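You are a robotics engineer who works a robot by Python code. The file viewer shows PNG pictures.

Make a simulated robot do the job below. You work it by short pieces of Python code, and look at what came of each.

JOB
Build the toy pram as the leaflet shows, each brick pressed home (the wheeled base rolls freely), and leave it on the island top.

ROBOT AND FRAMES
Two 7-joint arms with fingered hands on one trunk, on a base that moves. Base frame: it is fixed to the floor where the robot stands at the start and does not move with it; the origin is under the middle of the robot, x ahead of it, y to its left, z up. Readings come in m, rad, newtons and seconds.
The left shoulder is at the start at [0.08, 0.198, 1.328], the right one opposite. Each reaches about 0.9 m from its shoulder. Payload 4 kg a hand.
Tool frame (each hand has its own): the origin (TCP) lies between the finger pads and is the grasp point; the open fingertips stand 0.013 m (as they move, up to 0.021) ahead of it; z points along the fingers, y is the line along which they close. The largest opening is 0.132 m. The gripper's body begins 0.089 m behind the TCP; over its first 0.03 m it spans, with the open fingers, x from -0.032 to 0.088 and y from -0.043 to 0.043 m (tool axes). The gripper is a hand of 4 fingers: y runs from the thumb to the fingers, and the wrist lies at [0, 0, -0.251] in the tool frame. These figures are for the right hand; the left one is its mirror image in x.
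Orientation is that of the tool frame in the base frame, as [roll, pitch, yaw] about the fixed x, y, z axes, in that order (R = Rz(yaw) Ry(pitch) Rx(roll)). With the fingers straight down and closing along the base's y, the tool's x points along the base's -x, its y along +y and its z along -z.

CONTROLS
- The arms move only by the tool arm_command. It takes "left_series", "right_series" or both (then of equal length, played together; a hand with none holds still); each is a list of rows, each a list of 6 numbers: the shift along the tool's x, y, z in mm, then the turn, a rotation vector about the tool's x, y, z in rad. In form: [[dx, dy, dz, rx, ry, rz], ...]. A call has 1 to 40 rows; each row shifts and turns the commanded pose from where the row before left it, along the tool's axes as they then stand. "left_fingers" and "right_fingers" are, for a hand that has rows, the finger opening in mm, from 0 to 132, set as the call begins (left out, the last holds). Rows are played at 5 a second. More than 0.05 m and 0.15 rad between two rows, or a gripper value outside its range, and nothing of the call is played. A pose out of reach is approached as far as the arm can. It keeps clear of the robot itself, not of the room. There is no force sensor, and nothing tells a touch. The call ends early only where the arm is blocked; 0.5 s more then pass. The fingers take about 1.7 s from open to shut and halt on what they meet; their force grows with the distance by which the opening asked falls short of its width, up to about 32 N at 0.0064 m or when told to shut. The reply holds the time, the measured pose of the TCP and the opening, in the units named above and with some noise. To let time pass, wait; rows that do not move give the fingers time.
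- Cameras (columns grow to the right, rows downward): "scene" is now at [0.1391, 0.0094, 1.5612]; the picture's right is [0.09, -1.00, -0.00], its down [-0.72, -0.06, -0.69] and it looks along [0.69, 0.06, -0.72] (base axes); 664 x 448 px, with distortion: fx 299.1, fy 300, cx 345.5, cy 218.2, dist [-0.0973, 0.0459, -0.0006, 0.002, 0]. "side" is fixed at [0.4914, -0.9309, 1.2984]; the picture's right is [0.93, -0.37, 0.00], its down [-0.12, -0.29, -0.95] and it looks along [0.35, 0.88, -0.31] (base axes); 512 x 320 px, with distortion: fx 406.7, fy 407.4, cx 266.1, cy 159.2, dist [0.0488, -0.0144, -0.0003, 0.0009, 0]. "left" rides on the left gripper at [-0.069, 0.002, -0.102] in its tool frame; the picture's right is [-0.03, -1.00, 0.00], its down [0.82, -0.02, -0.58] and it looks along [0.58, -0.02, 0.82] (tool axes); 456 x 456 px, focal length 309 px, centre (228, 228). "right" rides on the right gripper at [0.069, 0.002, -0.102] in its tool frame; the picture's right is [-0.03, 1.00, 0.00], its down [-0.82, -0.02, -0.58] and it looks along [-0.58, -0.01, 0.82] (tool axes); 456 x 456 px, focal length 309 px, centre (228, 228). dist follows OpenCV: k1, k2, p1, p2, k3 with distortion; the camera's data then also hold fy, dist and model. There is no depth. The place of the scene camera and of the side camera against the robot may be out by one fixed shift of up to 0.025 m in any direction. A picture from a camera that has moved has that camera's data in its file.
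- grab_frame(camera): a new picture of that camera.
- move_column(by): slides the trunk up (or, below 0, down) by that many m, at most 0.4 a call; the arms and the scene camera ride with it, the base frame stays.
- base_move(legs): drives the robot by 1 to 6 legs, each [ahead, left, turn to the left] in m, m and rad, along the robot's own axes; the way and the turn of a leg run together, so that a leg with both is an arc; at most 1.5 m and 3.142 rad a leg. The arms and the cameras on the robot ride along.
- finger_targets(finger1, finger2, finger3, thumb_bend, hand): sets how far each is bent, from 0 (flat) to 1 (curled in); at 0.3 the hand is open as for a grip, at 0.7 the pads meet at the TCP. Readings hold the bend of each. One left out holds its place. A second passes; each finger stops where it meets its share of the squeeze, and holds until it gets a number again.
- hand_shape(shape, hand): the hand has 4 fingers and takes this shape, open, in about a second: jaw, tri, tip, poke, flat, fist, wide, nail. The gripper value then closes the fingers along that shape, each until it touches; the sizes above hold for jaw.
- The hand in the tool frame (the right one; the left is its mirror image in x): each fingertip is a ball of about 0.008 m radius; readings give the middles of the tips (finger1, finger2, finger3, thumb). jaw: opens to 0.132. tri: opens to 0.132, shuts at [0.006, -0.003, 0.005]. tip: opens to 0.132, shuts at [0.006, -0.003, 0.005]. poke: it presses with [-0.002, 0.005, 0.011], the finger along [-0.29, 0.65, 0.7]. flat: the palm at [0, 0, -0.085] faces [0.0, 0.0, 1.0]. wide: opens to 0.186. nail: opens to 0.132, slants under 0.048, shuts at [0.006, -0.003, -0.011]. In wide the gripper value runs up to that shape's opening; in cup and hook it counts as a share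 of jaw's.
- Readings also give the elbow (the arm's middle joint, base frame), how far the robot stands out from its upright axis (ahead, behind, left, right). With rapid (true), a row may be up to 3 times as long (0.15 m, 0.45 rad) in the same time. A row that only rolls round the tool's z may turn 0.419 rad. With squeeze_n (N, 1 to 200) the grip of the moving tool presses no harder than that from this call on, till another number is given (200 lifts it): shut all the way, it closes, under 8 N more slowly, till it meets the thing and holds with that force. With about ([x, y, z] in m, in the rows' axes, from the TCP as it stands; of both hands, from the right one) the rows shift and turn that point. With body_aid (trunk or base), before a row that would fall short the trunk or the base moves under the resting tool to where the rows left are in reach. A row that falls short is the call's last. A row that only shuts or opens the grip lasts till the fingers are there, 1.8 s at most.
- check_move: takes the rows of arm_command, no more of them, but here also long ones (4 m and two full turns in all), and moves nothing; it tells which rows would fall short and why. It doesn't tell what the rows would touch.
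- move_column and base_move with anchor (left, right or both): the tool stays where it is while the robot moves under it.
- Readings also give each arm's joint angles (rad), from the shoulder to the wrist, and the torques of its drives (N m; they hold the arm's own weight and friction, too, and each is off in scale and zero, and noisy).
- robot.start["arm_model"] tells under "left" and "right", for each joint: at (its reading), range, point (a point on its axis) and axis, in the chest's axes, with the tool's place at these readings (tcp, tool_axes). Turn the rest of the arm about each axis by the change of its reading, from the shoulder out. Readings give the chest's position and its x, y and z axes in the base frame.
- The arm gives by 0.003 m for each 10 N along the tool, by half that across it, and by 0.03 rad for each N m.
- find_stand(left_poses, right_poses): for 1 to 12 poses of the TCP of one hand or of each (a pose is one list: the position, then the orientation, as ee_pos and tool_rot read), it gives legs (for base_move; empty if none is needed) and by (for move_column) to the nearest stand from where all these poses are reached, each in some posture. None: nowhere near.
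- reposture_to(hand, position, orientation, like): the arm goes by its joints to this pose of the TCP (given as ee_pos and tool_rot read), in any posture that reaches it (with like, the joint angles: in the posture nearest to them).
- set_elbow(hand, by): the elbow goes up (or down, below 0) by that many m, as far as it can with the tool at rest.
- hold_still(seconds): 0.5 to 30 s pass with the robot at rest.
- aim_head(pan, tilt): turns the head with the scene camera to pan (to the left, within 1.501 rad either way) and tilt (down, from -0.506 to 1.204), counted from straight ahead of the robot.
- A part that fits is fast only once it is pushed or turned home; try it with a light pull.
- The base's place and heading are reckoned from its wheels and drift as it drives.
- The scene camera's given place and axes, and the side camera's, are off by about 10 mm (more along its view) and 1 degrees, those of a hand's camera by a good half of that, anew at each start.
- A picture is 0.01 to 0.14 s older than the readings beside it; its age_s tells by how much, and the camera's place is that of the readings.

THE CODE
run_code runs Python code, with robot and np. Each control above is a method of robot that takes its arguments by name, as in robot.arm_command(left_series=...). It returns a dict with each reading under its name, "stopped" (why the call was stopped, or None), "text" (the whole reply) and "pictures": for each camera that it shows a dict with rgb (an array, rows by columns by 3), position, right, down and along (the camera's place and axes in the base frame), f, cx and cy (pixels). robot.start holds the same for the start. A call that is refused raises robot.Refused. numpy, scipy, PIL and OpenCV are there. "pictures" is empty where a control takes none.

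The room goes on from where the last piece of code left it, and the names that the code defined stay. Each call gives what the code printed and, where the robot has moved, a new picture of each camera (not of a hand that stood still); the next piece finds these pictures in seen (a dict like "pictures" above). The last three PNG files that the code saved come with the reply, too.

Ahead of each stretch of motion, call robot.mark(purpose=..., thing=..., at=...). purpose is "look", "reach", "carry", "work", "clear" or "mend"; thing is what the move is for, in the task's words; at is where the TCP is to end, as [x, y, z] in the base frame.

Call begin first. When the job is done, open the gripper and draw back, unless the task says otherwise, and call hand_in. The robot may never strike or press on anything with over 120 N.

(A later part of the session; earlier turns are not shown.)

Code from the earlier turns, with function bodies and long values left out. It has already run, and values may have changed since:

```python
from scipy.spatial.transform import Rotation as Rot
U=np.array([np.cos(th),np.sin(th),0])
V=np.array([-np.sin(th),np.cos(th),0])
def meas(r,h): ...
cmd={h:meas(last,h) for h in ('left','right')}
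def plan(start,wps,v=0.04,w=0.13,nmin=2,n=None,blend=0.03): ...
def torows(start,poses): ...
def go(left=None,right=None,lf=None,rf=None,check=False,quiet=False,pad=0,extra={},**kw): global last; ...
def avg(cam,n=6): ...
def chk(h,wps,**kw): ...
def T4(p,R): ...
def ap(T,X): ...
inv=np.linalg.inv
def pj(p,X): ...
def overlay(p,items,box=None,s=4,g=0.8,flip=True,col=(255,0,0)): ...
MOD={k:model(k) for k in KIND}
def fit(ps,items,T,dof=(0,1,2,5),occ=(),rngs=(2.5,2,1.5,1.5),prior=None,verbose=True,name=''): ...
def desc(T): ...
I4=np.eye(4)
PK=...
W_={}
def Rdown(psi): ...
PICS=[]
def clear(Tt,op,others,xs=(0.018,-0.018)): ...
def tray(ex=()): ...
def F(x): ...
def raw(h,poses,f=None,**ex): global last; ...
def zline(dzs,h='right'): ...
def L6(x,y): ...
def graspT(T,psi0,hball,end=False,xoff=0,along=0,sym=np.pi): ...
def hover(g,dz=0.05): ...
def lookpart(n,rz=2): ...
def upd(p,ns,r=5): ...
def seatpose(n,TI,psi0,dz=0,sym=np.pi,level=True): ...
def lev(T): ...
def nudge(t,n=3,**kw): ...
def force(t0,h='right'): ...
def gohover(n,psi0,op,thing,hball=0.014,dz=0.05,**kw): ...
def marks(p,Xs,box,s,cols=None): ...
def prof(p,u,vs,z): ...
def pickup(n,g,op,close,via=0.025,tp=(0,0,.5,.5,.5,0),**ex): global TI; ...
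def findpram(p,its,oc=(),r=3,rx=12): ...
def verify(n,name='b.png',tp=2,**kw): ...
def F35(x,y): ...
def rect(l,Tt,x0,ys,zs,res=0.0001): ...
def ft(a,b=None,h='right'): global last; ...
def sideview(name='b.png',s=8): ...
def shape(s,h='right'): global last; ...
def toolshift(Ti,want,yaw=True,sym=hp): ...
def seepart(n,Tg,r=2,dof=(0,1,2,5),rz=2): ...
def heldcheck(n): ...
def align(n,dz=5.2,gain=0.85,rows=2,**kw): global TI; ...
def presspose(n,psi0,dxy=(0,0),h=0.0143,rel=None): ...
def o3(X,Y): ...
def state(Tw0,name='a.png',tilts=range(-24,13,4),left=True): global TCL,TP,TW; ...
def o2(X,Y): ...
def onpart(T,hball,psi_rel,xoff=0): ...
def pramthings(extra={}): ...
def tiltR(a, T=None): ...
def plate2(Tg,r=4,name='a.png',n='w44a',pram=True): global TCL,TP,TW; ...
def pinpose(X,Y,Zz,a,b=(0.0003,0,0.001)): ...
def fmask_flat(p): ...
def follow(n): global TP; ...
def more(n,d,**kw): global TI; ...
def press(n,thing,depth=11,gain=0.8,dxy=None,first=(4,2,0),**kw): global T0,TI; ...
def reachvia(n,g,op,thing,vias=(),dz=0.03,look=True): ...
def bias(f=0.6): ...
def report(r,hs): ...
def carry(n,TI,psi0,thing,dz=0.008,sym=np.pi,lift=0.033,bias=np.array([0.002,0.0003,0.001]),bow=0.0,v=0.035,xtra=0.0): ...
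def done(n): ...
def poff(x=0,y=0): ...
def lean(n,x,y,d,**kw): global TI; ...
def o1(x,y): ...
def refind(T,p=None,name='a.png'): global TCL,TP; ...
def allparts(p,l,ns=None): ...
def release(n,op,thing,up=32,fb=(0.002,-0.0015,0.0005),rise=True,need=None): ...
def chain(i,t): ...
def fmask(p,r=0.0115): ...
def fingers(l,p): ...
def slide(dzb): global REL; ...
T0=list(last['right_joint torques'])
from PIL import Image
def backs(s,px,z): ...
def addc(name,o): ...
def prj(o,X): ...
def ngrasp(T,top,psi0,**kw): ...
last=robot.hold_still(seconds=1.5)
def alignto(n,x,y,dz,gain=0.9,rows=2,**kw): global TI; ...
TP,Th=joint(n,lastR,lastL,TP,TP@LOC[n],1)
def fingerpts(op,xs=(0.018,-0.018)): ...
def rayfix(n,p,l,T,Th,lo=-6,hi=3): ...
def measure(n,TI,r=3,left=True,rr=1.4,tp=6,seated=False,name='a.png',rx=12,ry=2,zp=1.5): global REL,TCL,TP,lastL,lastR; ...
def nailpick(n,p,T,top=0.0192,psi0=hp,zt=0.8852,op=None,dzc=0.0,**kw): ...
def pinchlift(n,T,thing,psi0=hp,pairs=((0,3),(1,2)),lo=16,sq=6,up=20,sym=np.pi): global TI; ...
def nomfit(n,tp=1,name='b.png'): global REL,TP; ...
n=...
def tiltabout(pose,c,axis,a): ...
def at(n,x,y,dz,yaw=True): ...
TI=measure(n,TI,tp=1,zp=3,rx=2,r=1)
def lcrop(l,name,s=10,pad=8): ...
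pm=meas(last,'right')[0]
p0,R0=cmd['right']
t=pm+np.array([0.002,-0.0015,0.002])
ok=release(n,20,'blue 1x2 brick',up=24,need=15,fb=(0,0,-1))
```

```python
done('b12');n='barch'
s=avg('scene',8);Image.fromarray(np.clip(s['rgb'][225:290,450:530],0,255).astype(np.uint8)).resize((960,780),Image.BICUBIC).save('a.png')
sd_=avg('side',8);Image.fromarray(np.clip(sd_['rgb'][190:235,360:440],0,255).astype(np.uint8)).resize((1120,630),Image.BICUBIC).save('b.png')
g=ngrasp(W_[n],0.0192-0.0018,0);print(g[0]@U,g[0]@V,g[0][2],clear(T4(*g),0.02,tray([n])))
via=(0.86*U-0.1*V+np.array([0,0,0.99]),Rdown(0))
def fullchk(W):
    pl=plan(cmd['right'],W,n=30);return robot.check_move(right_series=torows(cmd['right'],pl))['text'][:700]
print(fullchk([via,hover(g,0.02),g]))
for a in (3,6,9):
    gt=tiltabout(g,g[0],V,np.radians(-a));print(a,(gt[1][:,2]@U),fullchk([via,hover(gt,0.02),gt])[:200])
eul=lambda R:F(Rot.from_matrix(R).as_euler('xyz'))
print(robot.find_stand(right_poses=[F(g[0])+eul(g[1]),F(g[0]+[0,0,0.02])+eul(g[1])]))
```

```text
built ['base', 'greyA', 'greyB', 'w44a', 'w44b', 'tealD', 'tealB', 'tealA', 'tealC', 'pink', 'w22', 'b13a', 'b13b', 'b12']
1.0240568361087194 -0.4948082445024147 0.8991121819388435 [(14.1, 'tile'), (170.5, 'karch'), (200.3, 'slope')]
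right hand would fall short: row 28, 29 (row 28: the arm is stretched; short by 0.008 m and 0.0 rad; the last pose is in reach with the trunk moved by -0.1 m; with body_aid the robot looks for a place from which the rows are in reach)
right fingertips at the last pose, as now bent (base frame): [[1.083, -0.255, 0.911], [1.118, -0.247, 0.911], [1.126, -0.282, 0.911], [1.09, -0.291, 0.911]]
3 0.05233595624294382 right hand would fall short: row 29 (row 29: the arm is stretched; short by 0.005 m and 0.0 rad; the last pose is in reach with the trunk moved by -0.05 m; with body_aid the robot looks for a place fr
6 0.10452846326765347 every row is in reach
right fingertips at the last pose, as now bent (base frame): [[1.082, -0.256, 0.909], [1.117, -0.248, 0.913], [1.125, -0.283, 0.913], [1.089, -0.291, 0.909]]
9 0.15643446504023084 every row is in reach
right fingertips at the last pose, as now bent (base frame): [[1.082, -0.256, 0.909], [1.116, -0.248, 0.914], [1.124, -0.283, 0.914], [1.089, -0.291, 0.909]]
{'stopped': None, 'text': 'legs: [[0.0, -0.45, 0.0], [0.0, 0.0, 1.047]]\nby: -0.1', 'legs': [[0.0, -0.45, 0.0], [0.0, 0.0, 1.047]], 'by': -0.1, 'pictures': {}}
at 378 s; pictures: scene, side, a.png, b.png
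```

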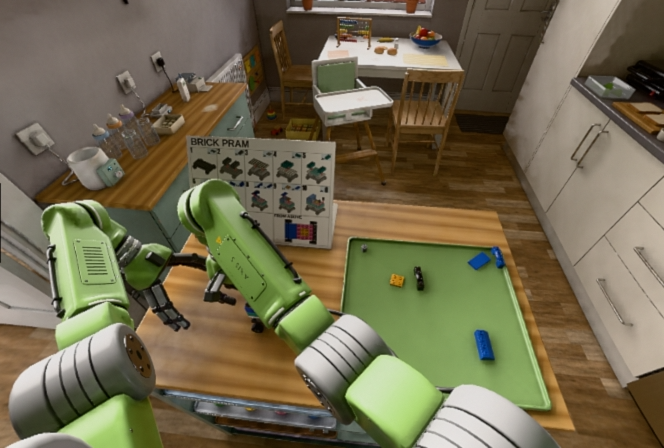

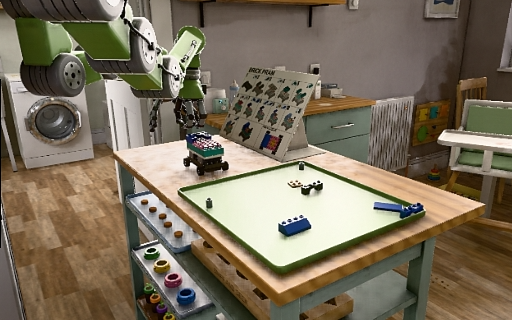

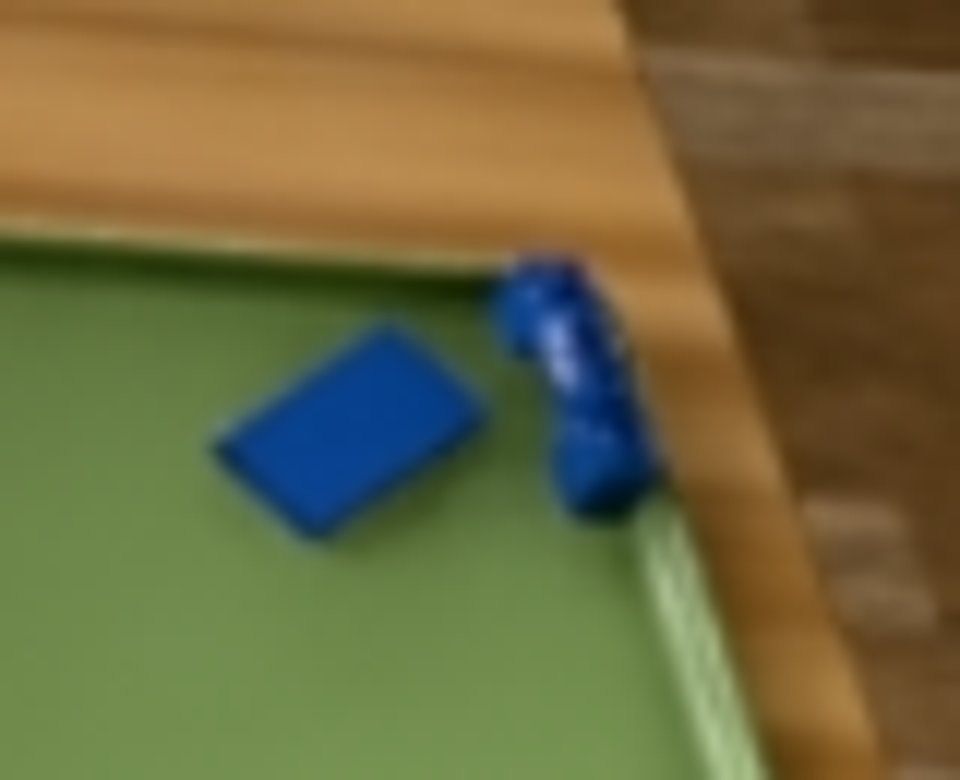

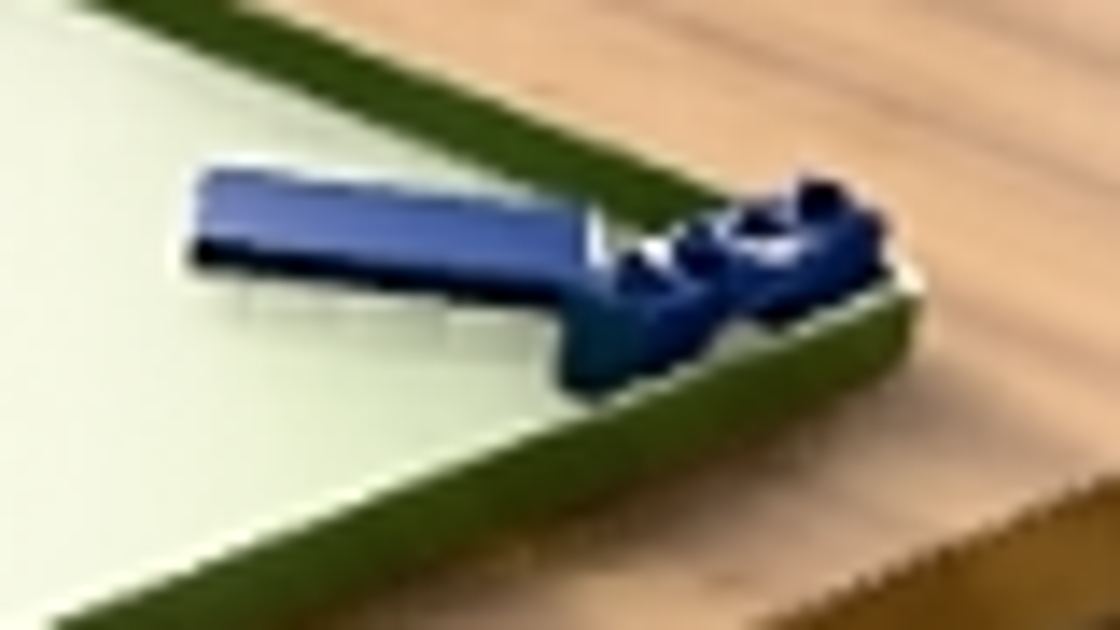

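```python
def archg(T,sh=-0.007,a=2.0,h=0.0060):
    g=ngrasp(T,0.0192+h-0.0078,0,xoff=sh);return tiltabout(g,g[0]+[0,0,0.011],g[1][:,1]*np.sign(g[1][:,1]@V),np.radians(-a))
for sh,a in ((-0.007,2),(-0.009,2),(-0.009,2.5),(-0.010,3)):
    g=archg(W_[n],sh,a);print(sh,a,g[0]@U,g[0][2],g[1][:,2]@U,desc(inv(T4(*g))@W_[n]))
    for m in (0,0.004,0.008):
        gg=(g[0]+U*m-[0,0,0.001],g[1]);print('  ',m,fullchk([via,hover(gg,0.02),gg])[:110].split('\n')[0])
```

```text
-0.007 2 1.0174410569458958 0.8991188828416334 0.03489777510524931 xyz [-6.1  0.  14.4] rpy [180.  -2. 180.]
   0 right hand would fall short: row 30 (row 30: the arm is stretched; short by 0.01 m and 0.0 rad; the last pose 
   0.004 right hand would fall short: row 29 (row 29: the arm is stretched; short by 0.009 m and 0.0 rad; the last pose
   0.008 right hand would fall short: row 29 (row 29: the arm is stretched; short by 0.014 m and 0.0 rad; the last pose
-0.009 2 1.0154411556061866 0.8991188828416334 0.03489777510524931 xyz [-8.1  0.  14.5] rpy [180.  -2. 180.]
   0 right hand would fall short: row 30 (row 30: the arm is stretched; short by 0.005 m and 0.0 rad; the last pose
   0.004 right hand would fall short: row 29 (row 29: the arm is stretched; short by 0.006 m and 0.0 rad; the last pose
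   0.008 right hand would fall short: row 29 (row 29: the arm is stretched; short by 0.01 m and 0.0 rad; the last pose 
-0.009 2.5 1.0155370696717898 0.899122651501443 0.04361723561460884 xyz [-7.9  0.  14.6] rpy [180.   -2.5 180. ]
   0 every row is in reach
   0.004 right hand would fall short: row 30 (row 30: the arm is stretched; short by 0.009 m and 0.0 rad; the last pose
   0.008 right hand would fall short: row 29 (row 29: the arm is stretched; short by 0.008 m and 0.0 rad; the last pose
-0.01 3 1.0146329965297034 0.8991272570565432 0.05233337450260533 xyz [-8.7  0.  14.7] rpy [180.  -3. 180.]
   0 every row is in reach
   0.004 every row is in reach
   0.008 right hand would fall short: row 29 (row 29: the arm is stretched; short by 0.004 m and 0.0 rad; the last pose
at 378 s; pictures: scene, side
```

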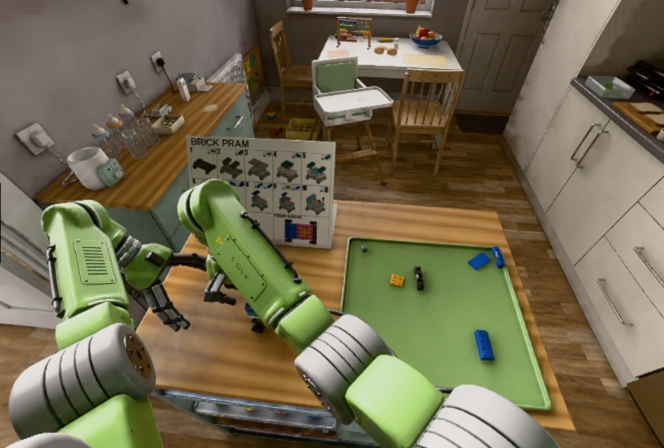

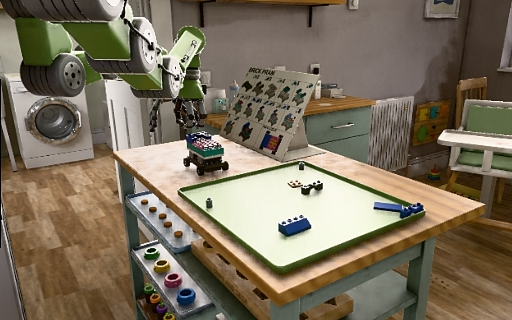

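```python
def pairg(T,psi0,pair=-1,along=0.0,a=0.0,h=0.0060,top=0.0192,end=False,sym=np.pi):
    """nail pinch by one pair (-1 far, +1 near); along: part centre's tool x from that pair; a: lean (deg) about the closing axis, + lowers the near pair"""
    g=ngrasp(T,top+h-0.0078,psi0,xoff=0.018*pair+along,end=end,sym=sym);c=g[0]+g[1]@np.array([0.018*pair,0,-0.004])
    g2=tiltabout(g,c,g[1][:,1],np.radians(a))
    if a and (g2[1][2,0]>0)==(a>0): g2=tiltabout(g,c,g[1][:,1],np.radians(-a))
    return g2
for a in (2,3,4):
    g=pairg(W_[n],0,-1,-0.003,a);print(a,g[0]@U,g[0][2],g[1][:,2]@U,desc(inv(T4(*g))@W_[n]),clear(T4(*g),0.016,tray([n])))
    for m in (0,0.006,0.012):
        gg=(g[0]+U*m-[0,0,0.001],g[1]);print('  ',m,fullchk([via,hover(gg,0.02),gg])[:110].split('\n')[0])
X=MOD['arch']['X'];k=(np.abs(X[:,0])<0.02)&(X[:,2]<0.019)&(X[:,2]>0.001);print(np.unique(np.round(X[k][:,[0,2]]*1000,1),axis=0))
lcrop(lastL,'c.png');Image.fromarray(np.clip(lastL['rgb'],0,255).astype(np.uint8)).rotate(180).crop((150,150,290,230)).resize((1400,800),Image.BICUBIC).save('c.png')
```

```text
2 1.0032084277149425 0.8984864276901221 0.03489777510524931 xyz [-20.4   0.   14.3] rpy [180.  -2. 180.] [(11.9, 'tile'), (168.9, 'karch'), (178.7, 'slope')]
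   0 every row is in reach
   0.006 every row is in reach
   0.012 right hand would fall short: row 30 (row 30: the arm is stretched; short by 0.006 m and 0.0 rad; the last pose
3 1.0032918726973092 0.8981756165874522 0.05233337450260533 xyz [-20.    0.   14.3] rpy [180.  -3. 180.] [(11.9, 'tile'), (168.7, 'karch'), (178.0, 'slope')]
   0 every row is in reach
   0.006 every row is in reach
   0.012 every row is in reach
4 1.0033807291047037 0.8978663092104099 0.06975303264712304 xyz [-19.7  -0.   14.4] rpy [180.  -4. 180.] [(11.8, 'tile'), (168.6, 'karch'), (177.3, 'slope')]
   0 every row is in reach
   0.006 every row is in reach
   0.012 every row is in reach
[]
at 378 s; pictures: scene, side, c.png
```

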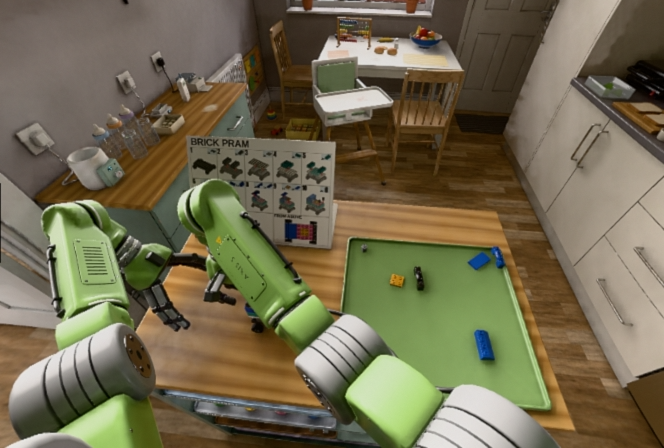

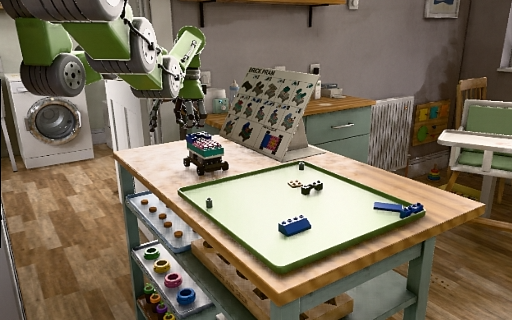

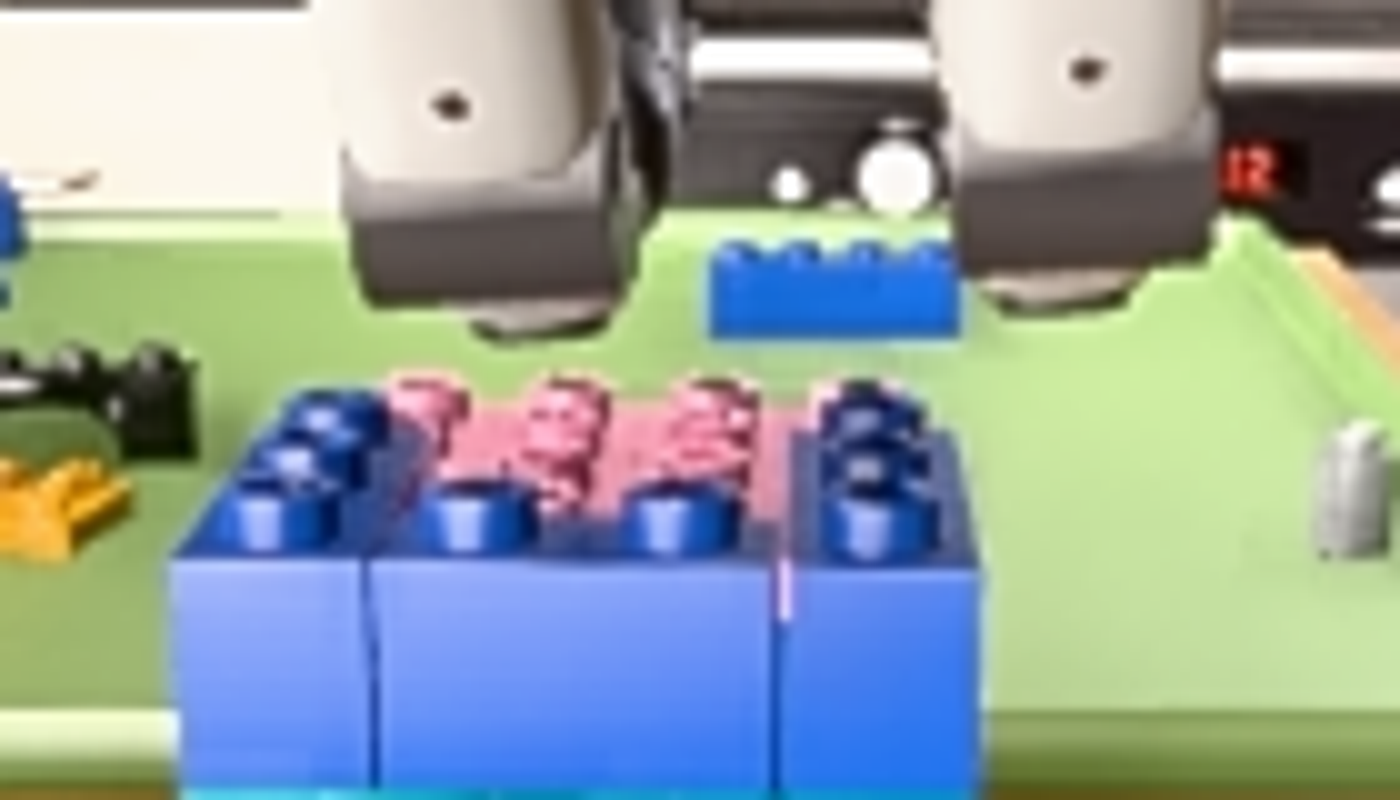

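```python
g=pairg(W_[n],0,-1,-0.003,3)
via=(0.85*U-0.06*V+np.array([0,0,0.995]),Rdown(0))
res=reachvia(n,g,20,'blue arch',[via],dz=0.02)
if res:
    p,T=res;upd(p,['tile'],r=4)
    overlay(p,[(PK[n],T),('tile',W_['tile'])],s=4).save('a.png')
```

```text
(19, 'every row is in reach')
path clear (16.4, 'barch')
t 382.6 stopped None chest z 1.3546
right uvz [ 1.003 -0.494  0.919] err mm [-0.   0.8  0.4] rot err [0.    0.001 0.   ] open 0.0203 q [0.283, 0.942, 0.016, 0.672, 2.538, 1.922, 0.644]
barch xyz [1103.9 -271.2  885.9] rpy [ 0.   0.  14.9] n 262 rms 0.45 found 0.96
 was xyz [1104.6 -271.   884.9] rpy [ 0.   0.  12.6]
tile xyz [1080.3 -220.3  884.9] rpy [  0.    0.  140.4] n 73 rms 0.22 found 1.00
   was xyz [1080.  -220.2  884.9] rpy [  0.    0.  140.3]
at 383 s; pictures: scene, right, side, a.png
```

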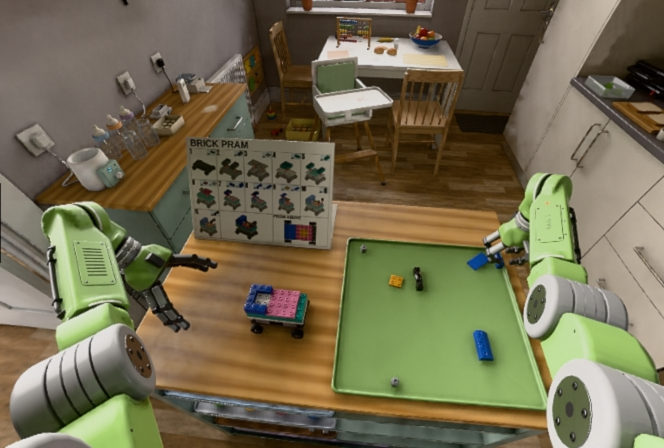

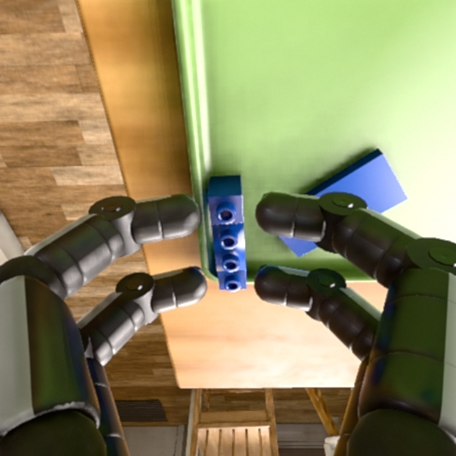

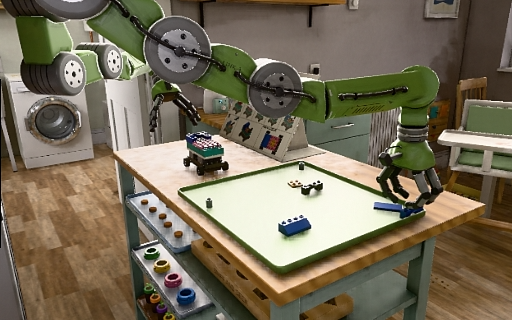

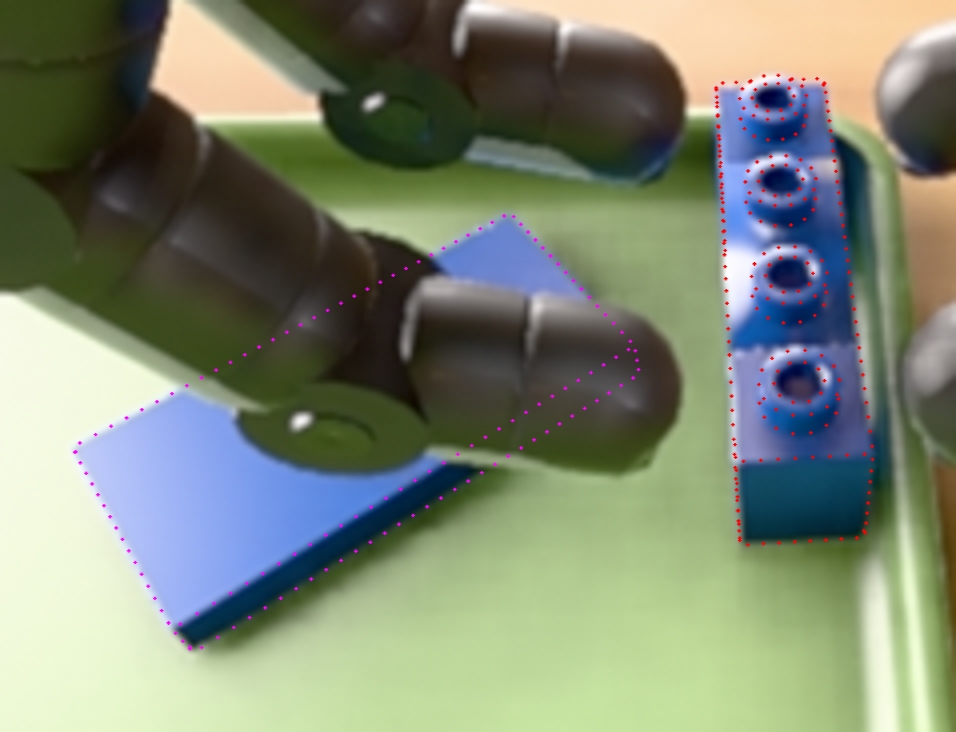

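```python
def pairpick(n,p,T,psi0,zt=0.8853,op=None,top=0.0192,bz=-0.0005,**kw):
    T1=T.copy();T1[2,3]=zt;T1=fit(p,[(PK[n],I4)],T1,dof=(0,1) if PK[n]=='cyl' else (0,1,5),name=n);W_[n]=T1
    g=pairg(T1,psi0,top=top,**kw);b=bias(0.8);b[2]=bz;g=(g[0]+b,g[1]);print(clear(T4(*g),(op or 18)*1e-3,tray([n])),chk('right',[g]))
    go(right=[g],v=0.014,rf=op)
    p,T,Ti=seepart(n,T1,dof=(0,1,2) if PK[n]=='cyl' else (0,1,2,5));Xt=ap(p['tool'],np.array(last['right_fingertips']))
    T2=T.copy();T2[2,3]=zt;T2=fit(p,[(PK[n],I4)],T2,dof=(0,1) if PK[n]=='cyl' else (0,1,5),name=n);print('floor based in tool',desc(inv(p['tool'])@T2))
    print('tip over top: free',(Xt[:,2]-T[2,3]-top)*1000,'floor',(Xt[:,2]-zt-top)*1000);overlay(p,[(PK[n],T)],s=5).save('a.png')
    return p,T2
p,T=pairpick(n,p,T,0,pair=-1,along=-0.003,a=3,h=0.0058)
```

```text
barch xyz [1104.4 -271.1  885.3] rpy [ 0.  0. 15.] n 256 rms 0.48 found 0.96
[(11.3, 'tile'), (169.9, 'karch'), (175.6, 'slope')] (3, 'every row is in reach')
t 383.6 stopped None chest z 1.3475
right uvz [ 1.004 -0.495  0.897] err mm [ 0.2  1.9 -0.7] rot err [-0.     0.003  0.004] open 0.0203 q [0.286, 0.99, -0.042, 0.621, 2.578, 1.841, 0.634]
barch xyz [1103.5 -270.5  886.4] rpy [ 0.   0.  14.9] n 234 rms 0.47 found 0.95
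  in tool xyz [-19.   -0.6  11.8] rpy [ 180.    -2.8 -179.7] 0.0203
barch xyz [1104.6 -270.2  885.3] rpy [ 0.   0.  14.9] n 234 rms 0.49 found 0.94
floor based in tool xyz [-20.1  -0.6  12.9] rpy [ 180.    -2.8 -179.7]
tip over top: free [1.655 3.314 3.178 1.381] floor [2.716 4.374 4.238 2.441]
at 384 s; pictures: scene, right, side, a.png
```

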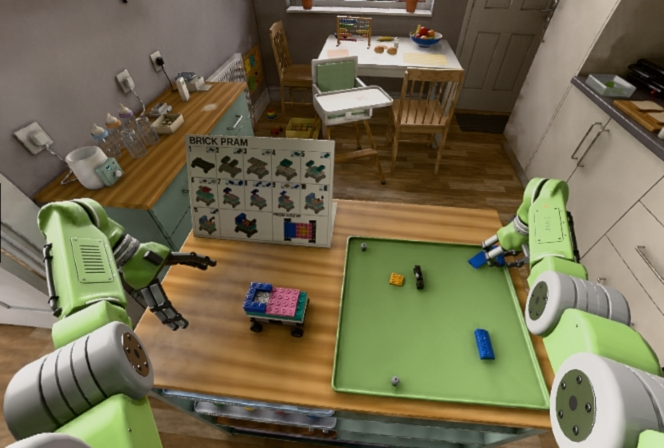

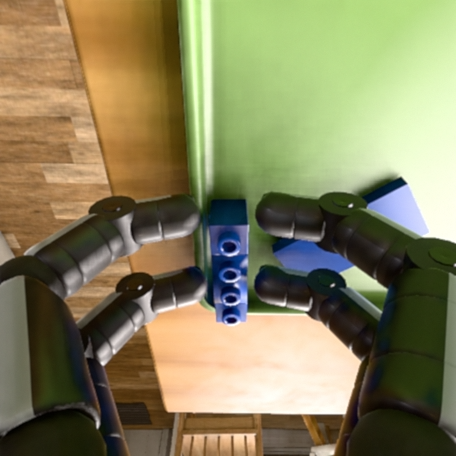

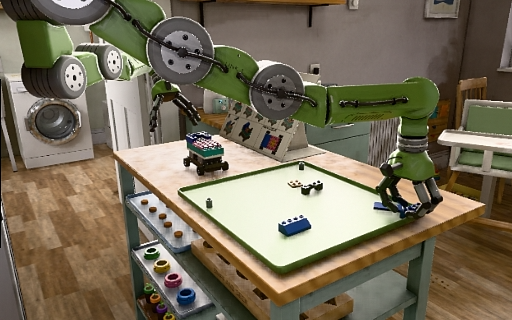

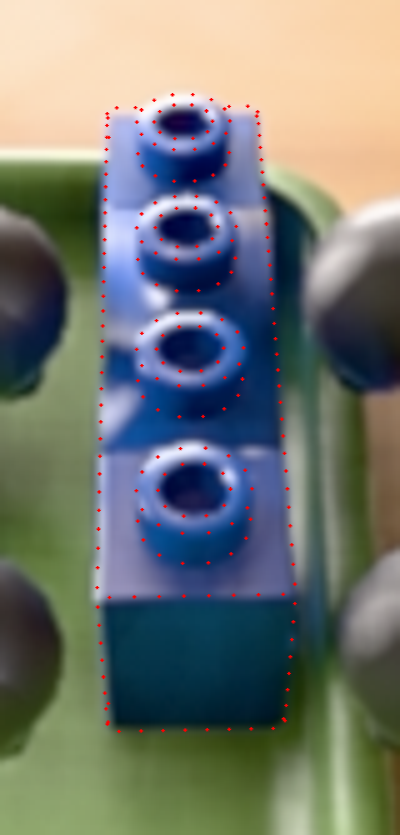

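```python
p0,R0=cmd['right'];raw('right',[(p0+[0,0,0.0011]-U*0.001,R0)]);Xt=ap(T4(*meas(last,'right')),np.array(last['right_fingertips']));hh=(Xt[:,2]-0.8853-0.0192)*1000;print(hh)
def seatlevel(n,TI,psi0,dz=0,sym=np.pi): return seatpose0(n,TI,psi0,dz,sym,level=False)
if 'seatpose0' not in globals(): seatpose0=seatpose
if 5.0<hh[1:3].mean()<7.2: pinchlift(n,T,'blue arch',psi0=0,pairs=((1,2),),lo=22,sq=6)
```

```text
t 384.1 stopped None chest z 1.3475
right uvz [ 1.003 -0.496  0.898] err mm [ 1.2  0.4 -0.6] rot err [-0.001  0.001  0.004] open 0.0203 q [0.284, 0.97, -0.026, 0.644, 2.567, 1.866, 0.623]
   torq [1.1, 13.93, 15.93, 5.32, -0.31, 0.13, -0.1]
[3.858 5.588 5.494 3.623]
t 385.8 stopped None chest z 1.3475
right uvz [ 1.003 -0.497  0.898] err mm [ 1.2  0.1 -0.7] rot err [-0.001  0.003  0.004] open 0.0029 q [0.284, 0.97, -0.028, 0.642, 2.567, 1.864, 0.623]
[[0.0181, 0.0035, -0.0109], [-0.0178, 0.013, -0.0111], [-0.0182, -0.013, -0.0115], [0.0184, -0.0081, -0.0117]] [0.76, 0.72, 0.72, 0.86]
held barch xyz [1103.1 -272.7  886.4] rpy [-1.1  1.1 15.3] n 160 rms 0.45 found 0.95
  in tool xyz [-18.5  -0.6  12.9] rpy [178.9  -3.9 179.9]
t 387.0 stopped None chest z 1.3475
right uvz [ 1.001 -0.495  0.919] err mm [-1.5  1.4  0.4] rot err [-0.003  0.003  0.004] open 0.0032 q [0.284, 0.939, 0.028, 0.691, 2.515, 1.965, 0.574]
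   torq [0.76, 14.35, 15.88, 4.96, -0.13, 0.07, -0.12]
[[0.0182, 0.0037, -0.012], [-0.0178, 0.013, -0.0111], [-0.0182, -0.013, -0.0115], [0.0184, -0.0081, -0.0117]]
held barch xyz [1101.1 -271.3  906.5] rpy [-1.2  0.7 15.2] n 159 rms 0.43 found 0.96
  in tool xyz [-19.2  -0.7  13.9] rpy [179.   -3.5 180. ]
at 388 s; pictures: scene, right, side, b.png, a.png
```

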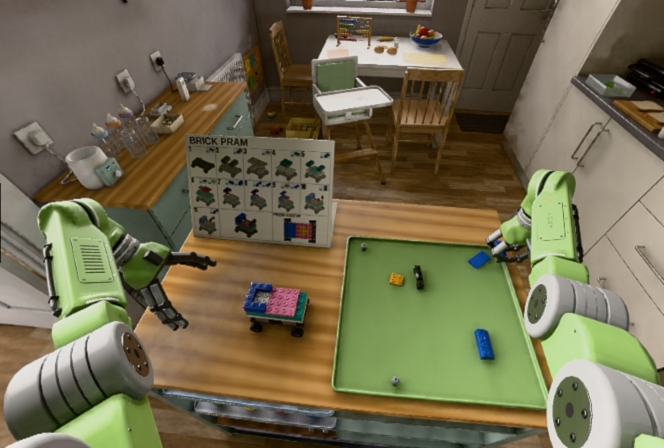

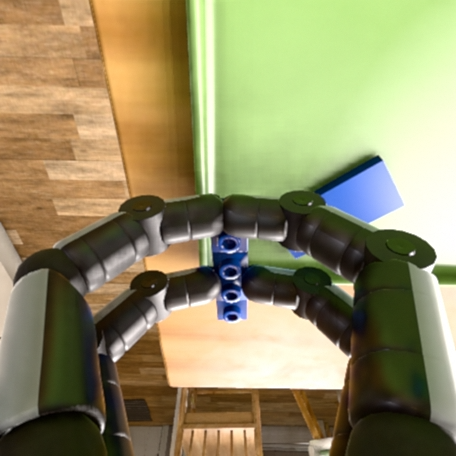

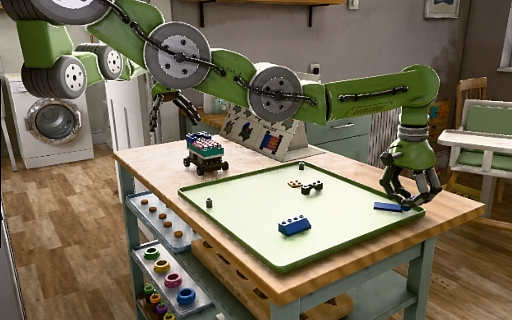

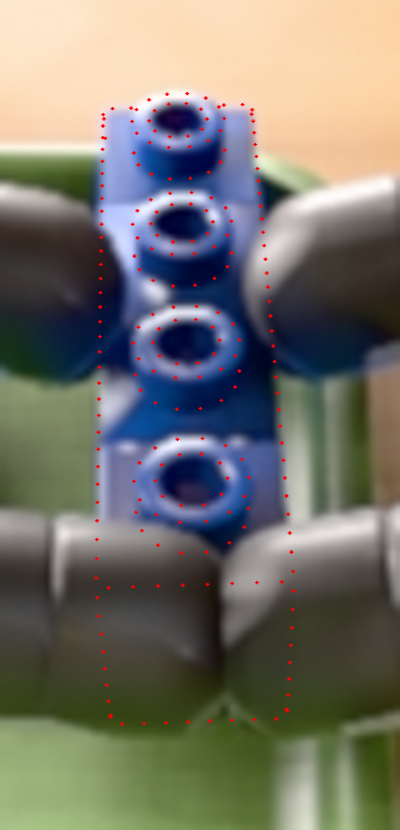

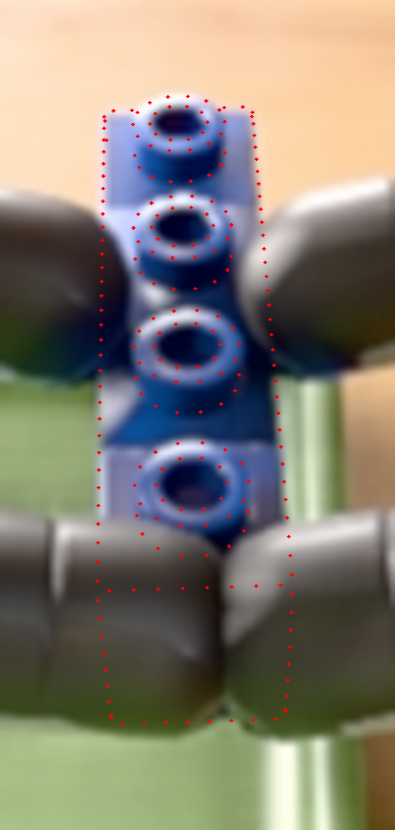

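```python
LEVEL=False
def seatpose(n,TI,psi0,dz=0,sym=np.pi,level=None): return seatpose0(n,TI,psi0,dz,sym,LEVEL if level is None else level)
TI=T4([-0.0194,-0.0007,0.0141],Rot.from_euler('xyz',[179.5,-3.2,180],degrees=True).as_matrix())
t=seatpose(n,TI,0,0);print(t[0]@U,t[0]@V,t[0][2],clear(T4(*t),0.006,pramthings()))
if carry(n,TI,0,'blue arch',dz=0.009,lift=0.012,bias=poff(0,0)):
    print(last['right_fingertips']);TI=measure(n,TI,tp=1,rx=5,zp=3)
```

```text
0.7758069821751765 0.10318598343500493 0.9891437007267715 [(14.7, 'b13b'), (17.9, 'b12'), (23.6, 'b13a')]
t 394.1 stopped None chest z 1.3532
right uvz [0.778 0.102 1.   ] err mm [-0.2 -0.2  1.7] rot err [-0.001  0.001  0.01 ] open 0.0004 q [-0.888, 0.658, 0.236, 1.152, 1.983, 2.663, 1.311]
[[0.0175, 0.0039, -0.0113], [-0.0186, 0.0066, -0.0136], [-0.0182, -0.0067, -0.0131], [0.0192, -0.0067, -0.0115]]
R only: dXYZ [-1.37  3.29 11.33] rot [ 0.31 -0.11 -3.13]
   joint n [1169, 99, 1048, 151] found [0.92, 0.43, 0.97, 0.68] rms 0.29
JOINT: dXYZ [-1.74  0.35 14.33] rot [ 1.07  0.01 -2.28] | in tool xyz [-18.5   0.7  10.2] rpy [ 179.4   -2.1 -177.3] | pram xyz [763.  240.6 912.8] rpy [  0.    0.  -78.3]
at 394 s; pictures: scene, right, side, a.png
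```

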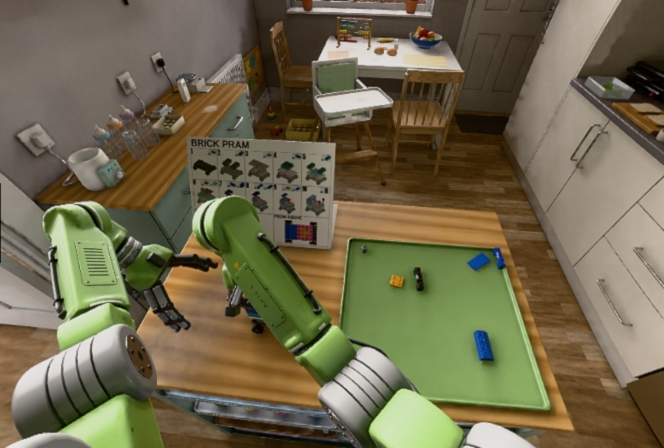

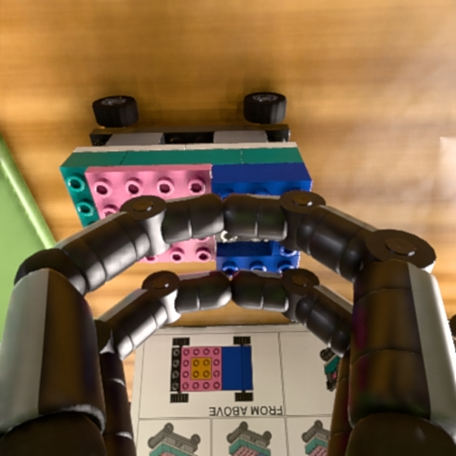

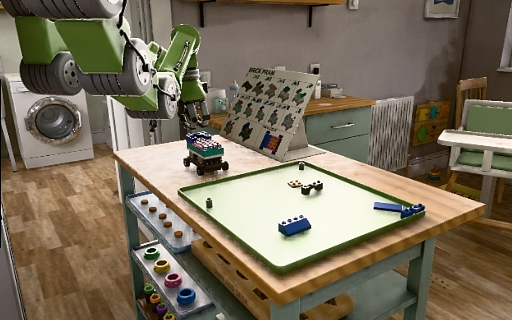

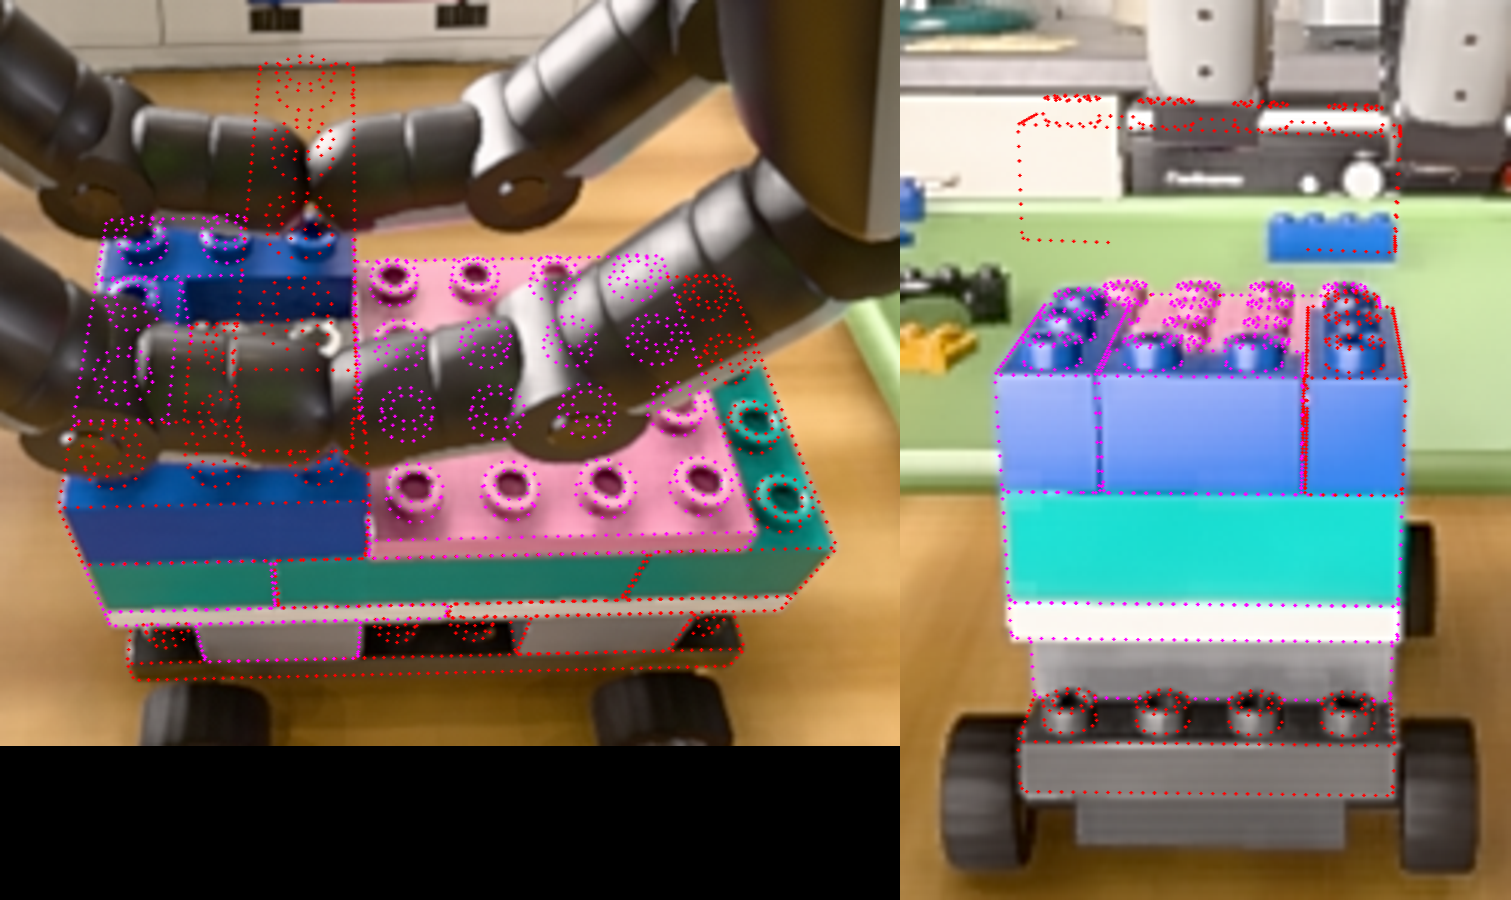

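```python
s2=avg('scene',8);sd2=avg('side',8)
a_=np.hstack([s['rgb'][225:290,450:530],s2['rgb'][225:290,450:530]]);Image.fromarray(np.clip(a_,0,255).astype(np.uint8)).resize((1600,650),Image.BICUBIC).save('a.png')
a_=np.hstack([sd_['rgb'][190:235,360:440],sd2['rgb'][190:235,360:440]]);Image.fromarray(np.clip(a_,0,255).astype(np.uint8)).resize((1600,450),Image.BICUBIC).save('b.png')
ims=[np.clip((q['rgb'][215:335,195:270]/255)**0.7*255,0,255).astype(np.uint8) for q in (PICS[-4],PICS[-3],PICS[-2])]
Image.fromarray(np.hstack(ims)).resize((1575,840),Image.BICUBIC).save('c.png')
```

```text
at 394 s; pictures: a.png, b.png, c.png
```

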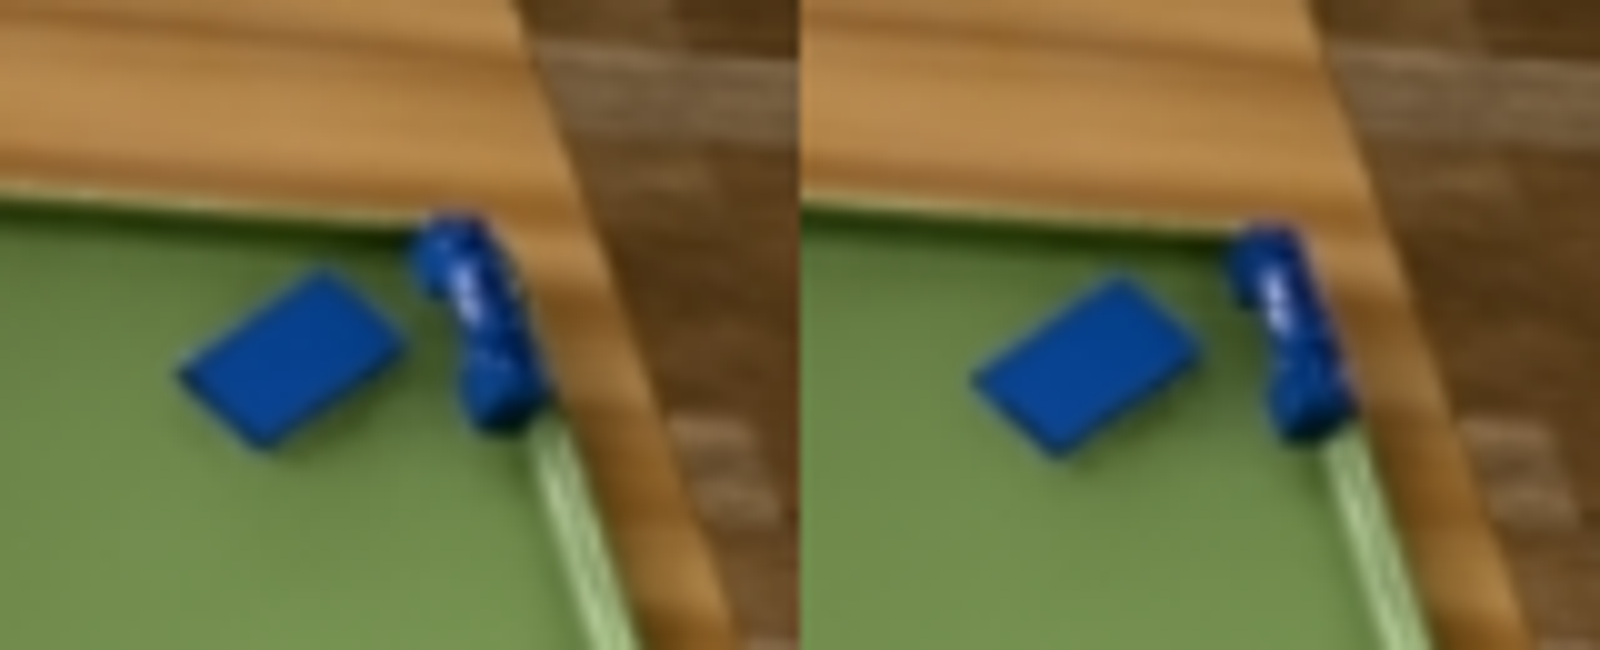

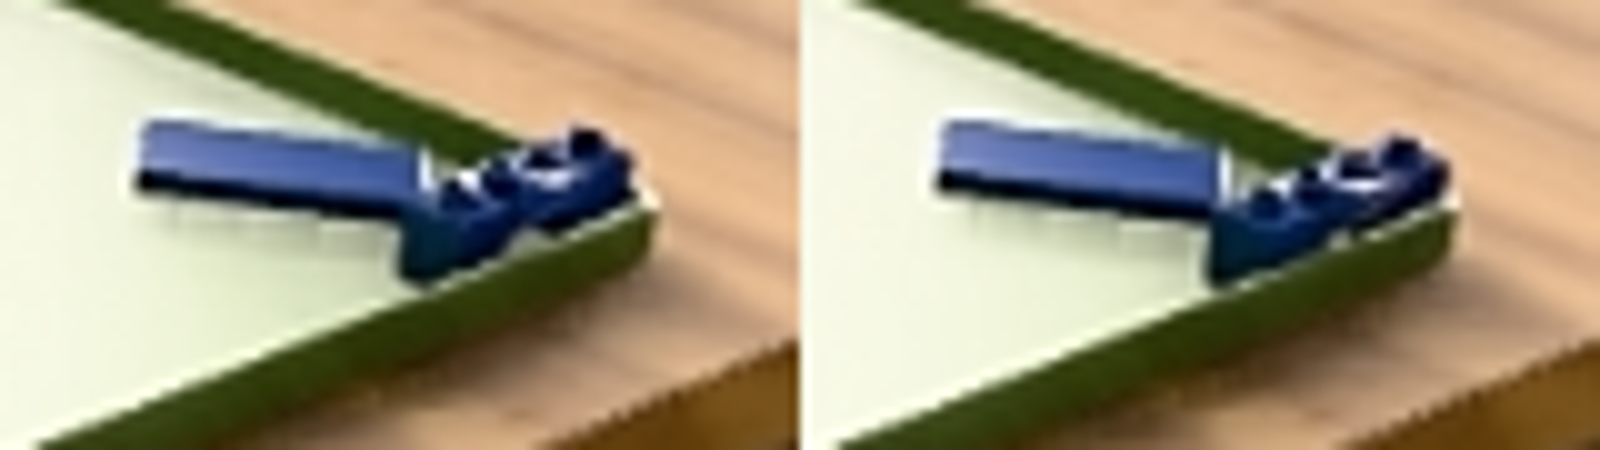

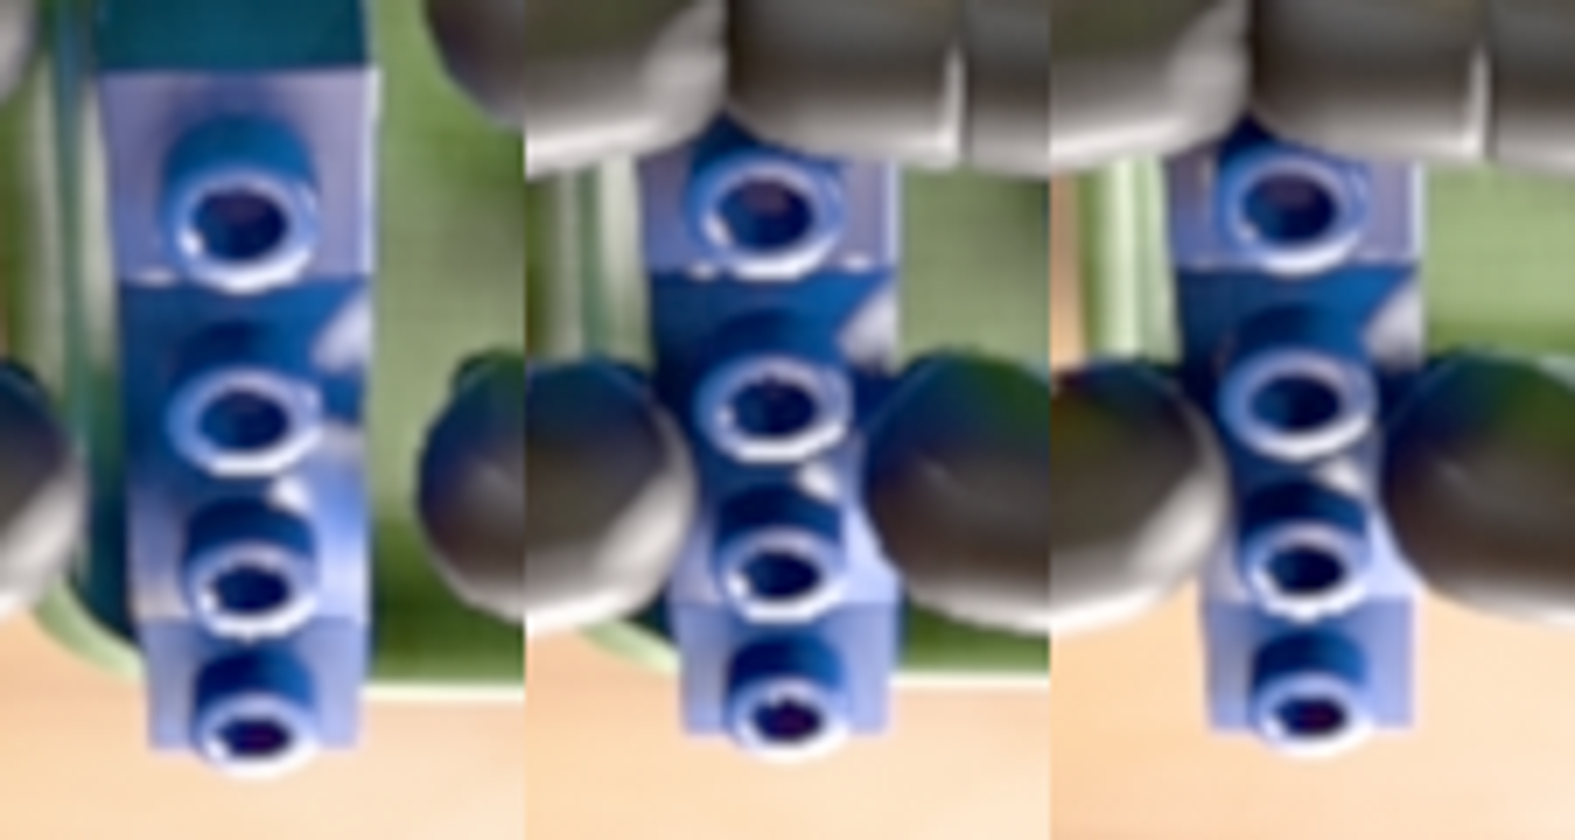

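```python
LEVEL=True
W_[n][:3,3]+=-V*0.004-U*0.002
def jawpair(T,psi0,h,pair=-1,along=0.0,a=0.0,**kw):
    g=graspT(T,psi0,h,xoff=0.018*pair+along,**kw);c=g[0]+g[1]@np.array([0.018*pair,0,0.005])
    g2=tiltabout(g,c,g[1][:,1],np.radians(a))
    if a and (g2[1][2,0]>0)==(a>0): g2=tiltabout(g,c,g[1][:,1],np.radians(-a))
    return g2
g=jawpair(W_[n],0,0.0265,a=2)
robot.mark(purpose='mend',thing='blue arch',at=F(g[0]))
shape('jaw')
via=(0.85*U-0.06*V+np.array([0,0,1.005]),Rdown(0));W=[via,hover(g,0.016)]
print(chk('right',W+[g]),min(clear(T4(*q),0.022,{**tray(),**pramthings()})[0] for q in plan(cmd['right'],W,n=40)))
go(right=W,rf=22);p,T=lookpart(n)
```

```text
t 395.0 None jaw [[0.0185, 0.0696, 0.0073], [-0.0182, 0.0709, 0.006], [-0.0186, -0.0717, 0.0055], [0.0178, -0.0698, 0.0068]] [0.32, 0.31, 0.31, 0.33] 0.1244 z 1.0001
(19, 'every row is in reach') (4.9, 'b13b')
t 399.8 stopped None chest z 1.3496
right uvz [ 1.005 -0.496  0.934] err mm [0.8 3.8 2.2] rot err [-0.003  0.001 -0.001] open 0.0229 q [0.284, 0.958, 0.075, 0.62, 2.501, 1.979, 0.572]
barch xyz [1104.5 -274.1  886.6] rpy [ 0.   0.  12.8] n 244 rms 0.58 found 0.96
 was xyz [1103.2 -275.4  885.3] rpy [ 0.  0. 15.]
at 400 s; pictures: scene, right, side, a.png
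```

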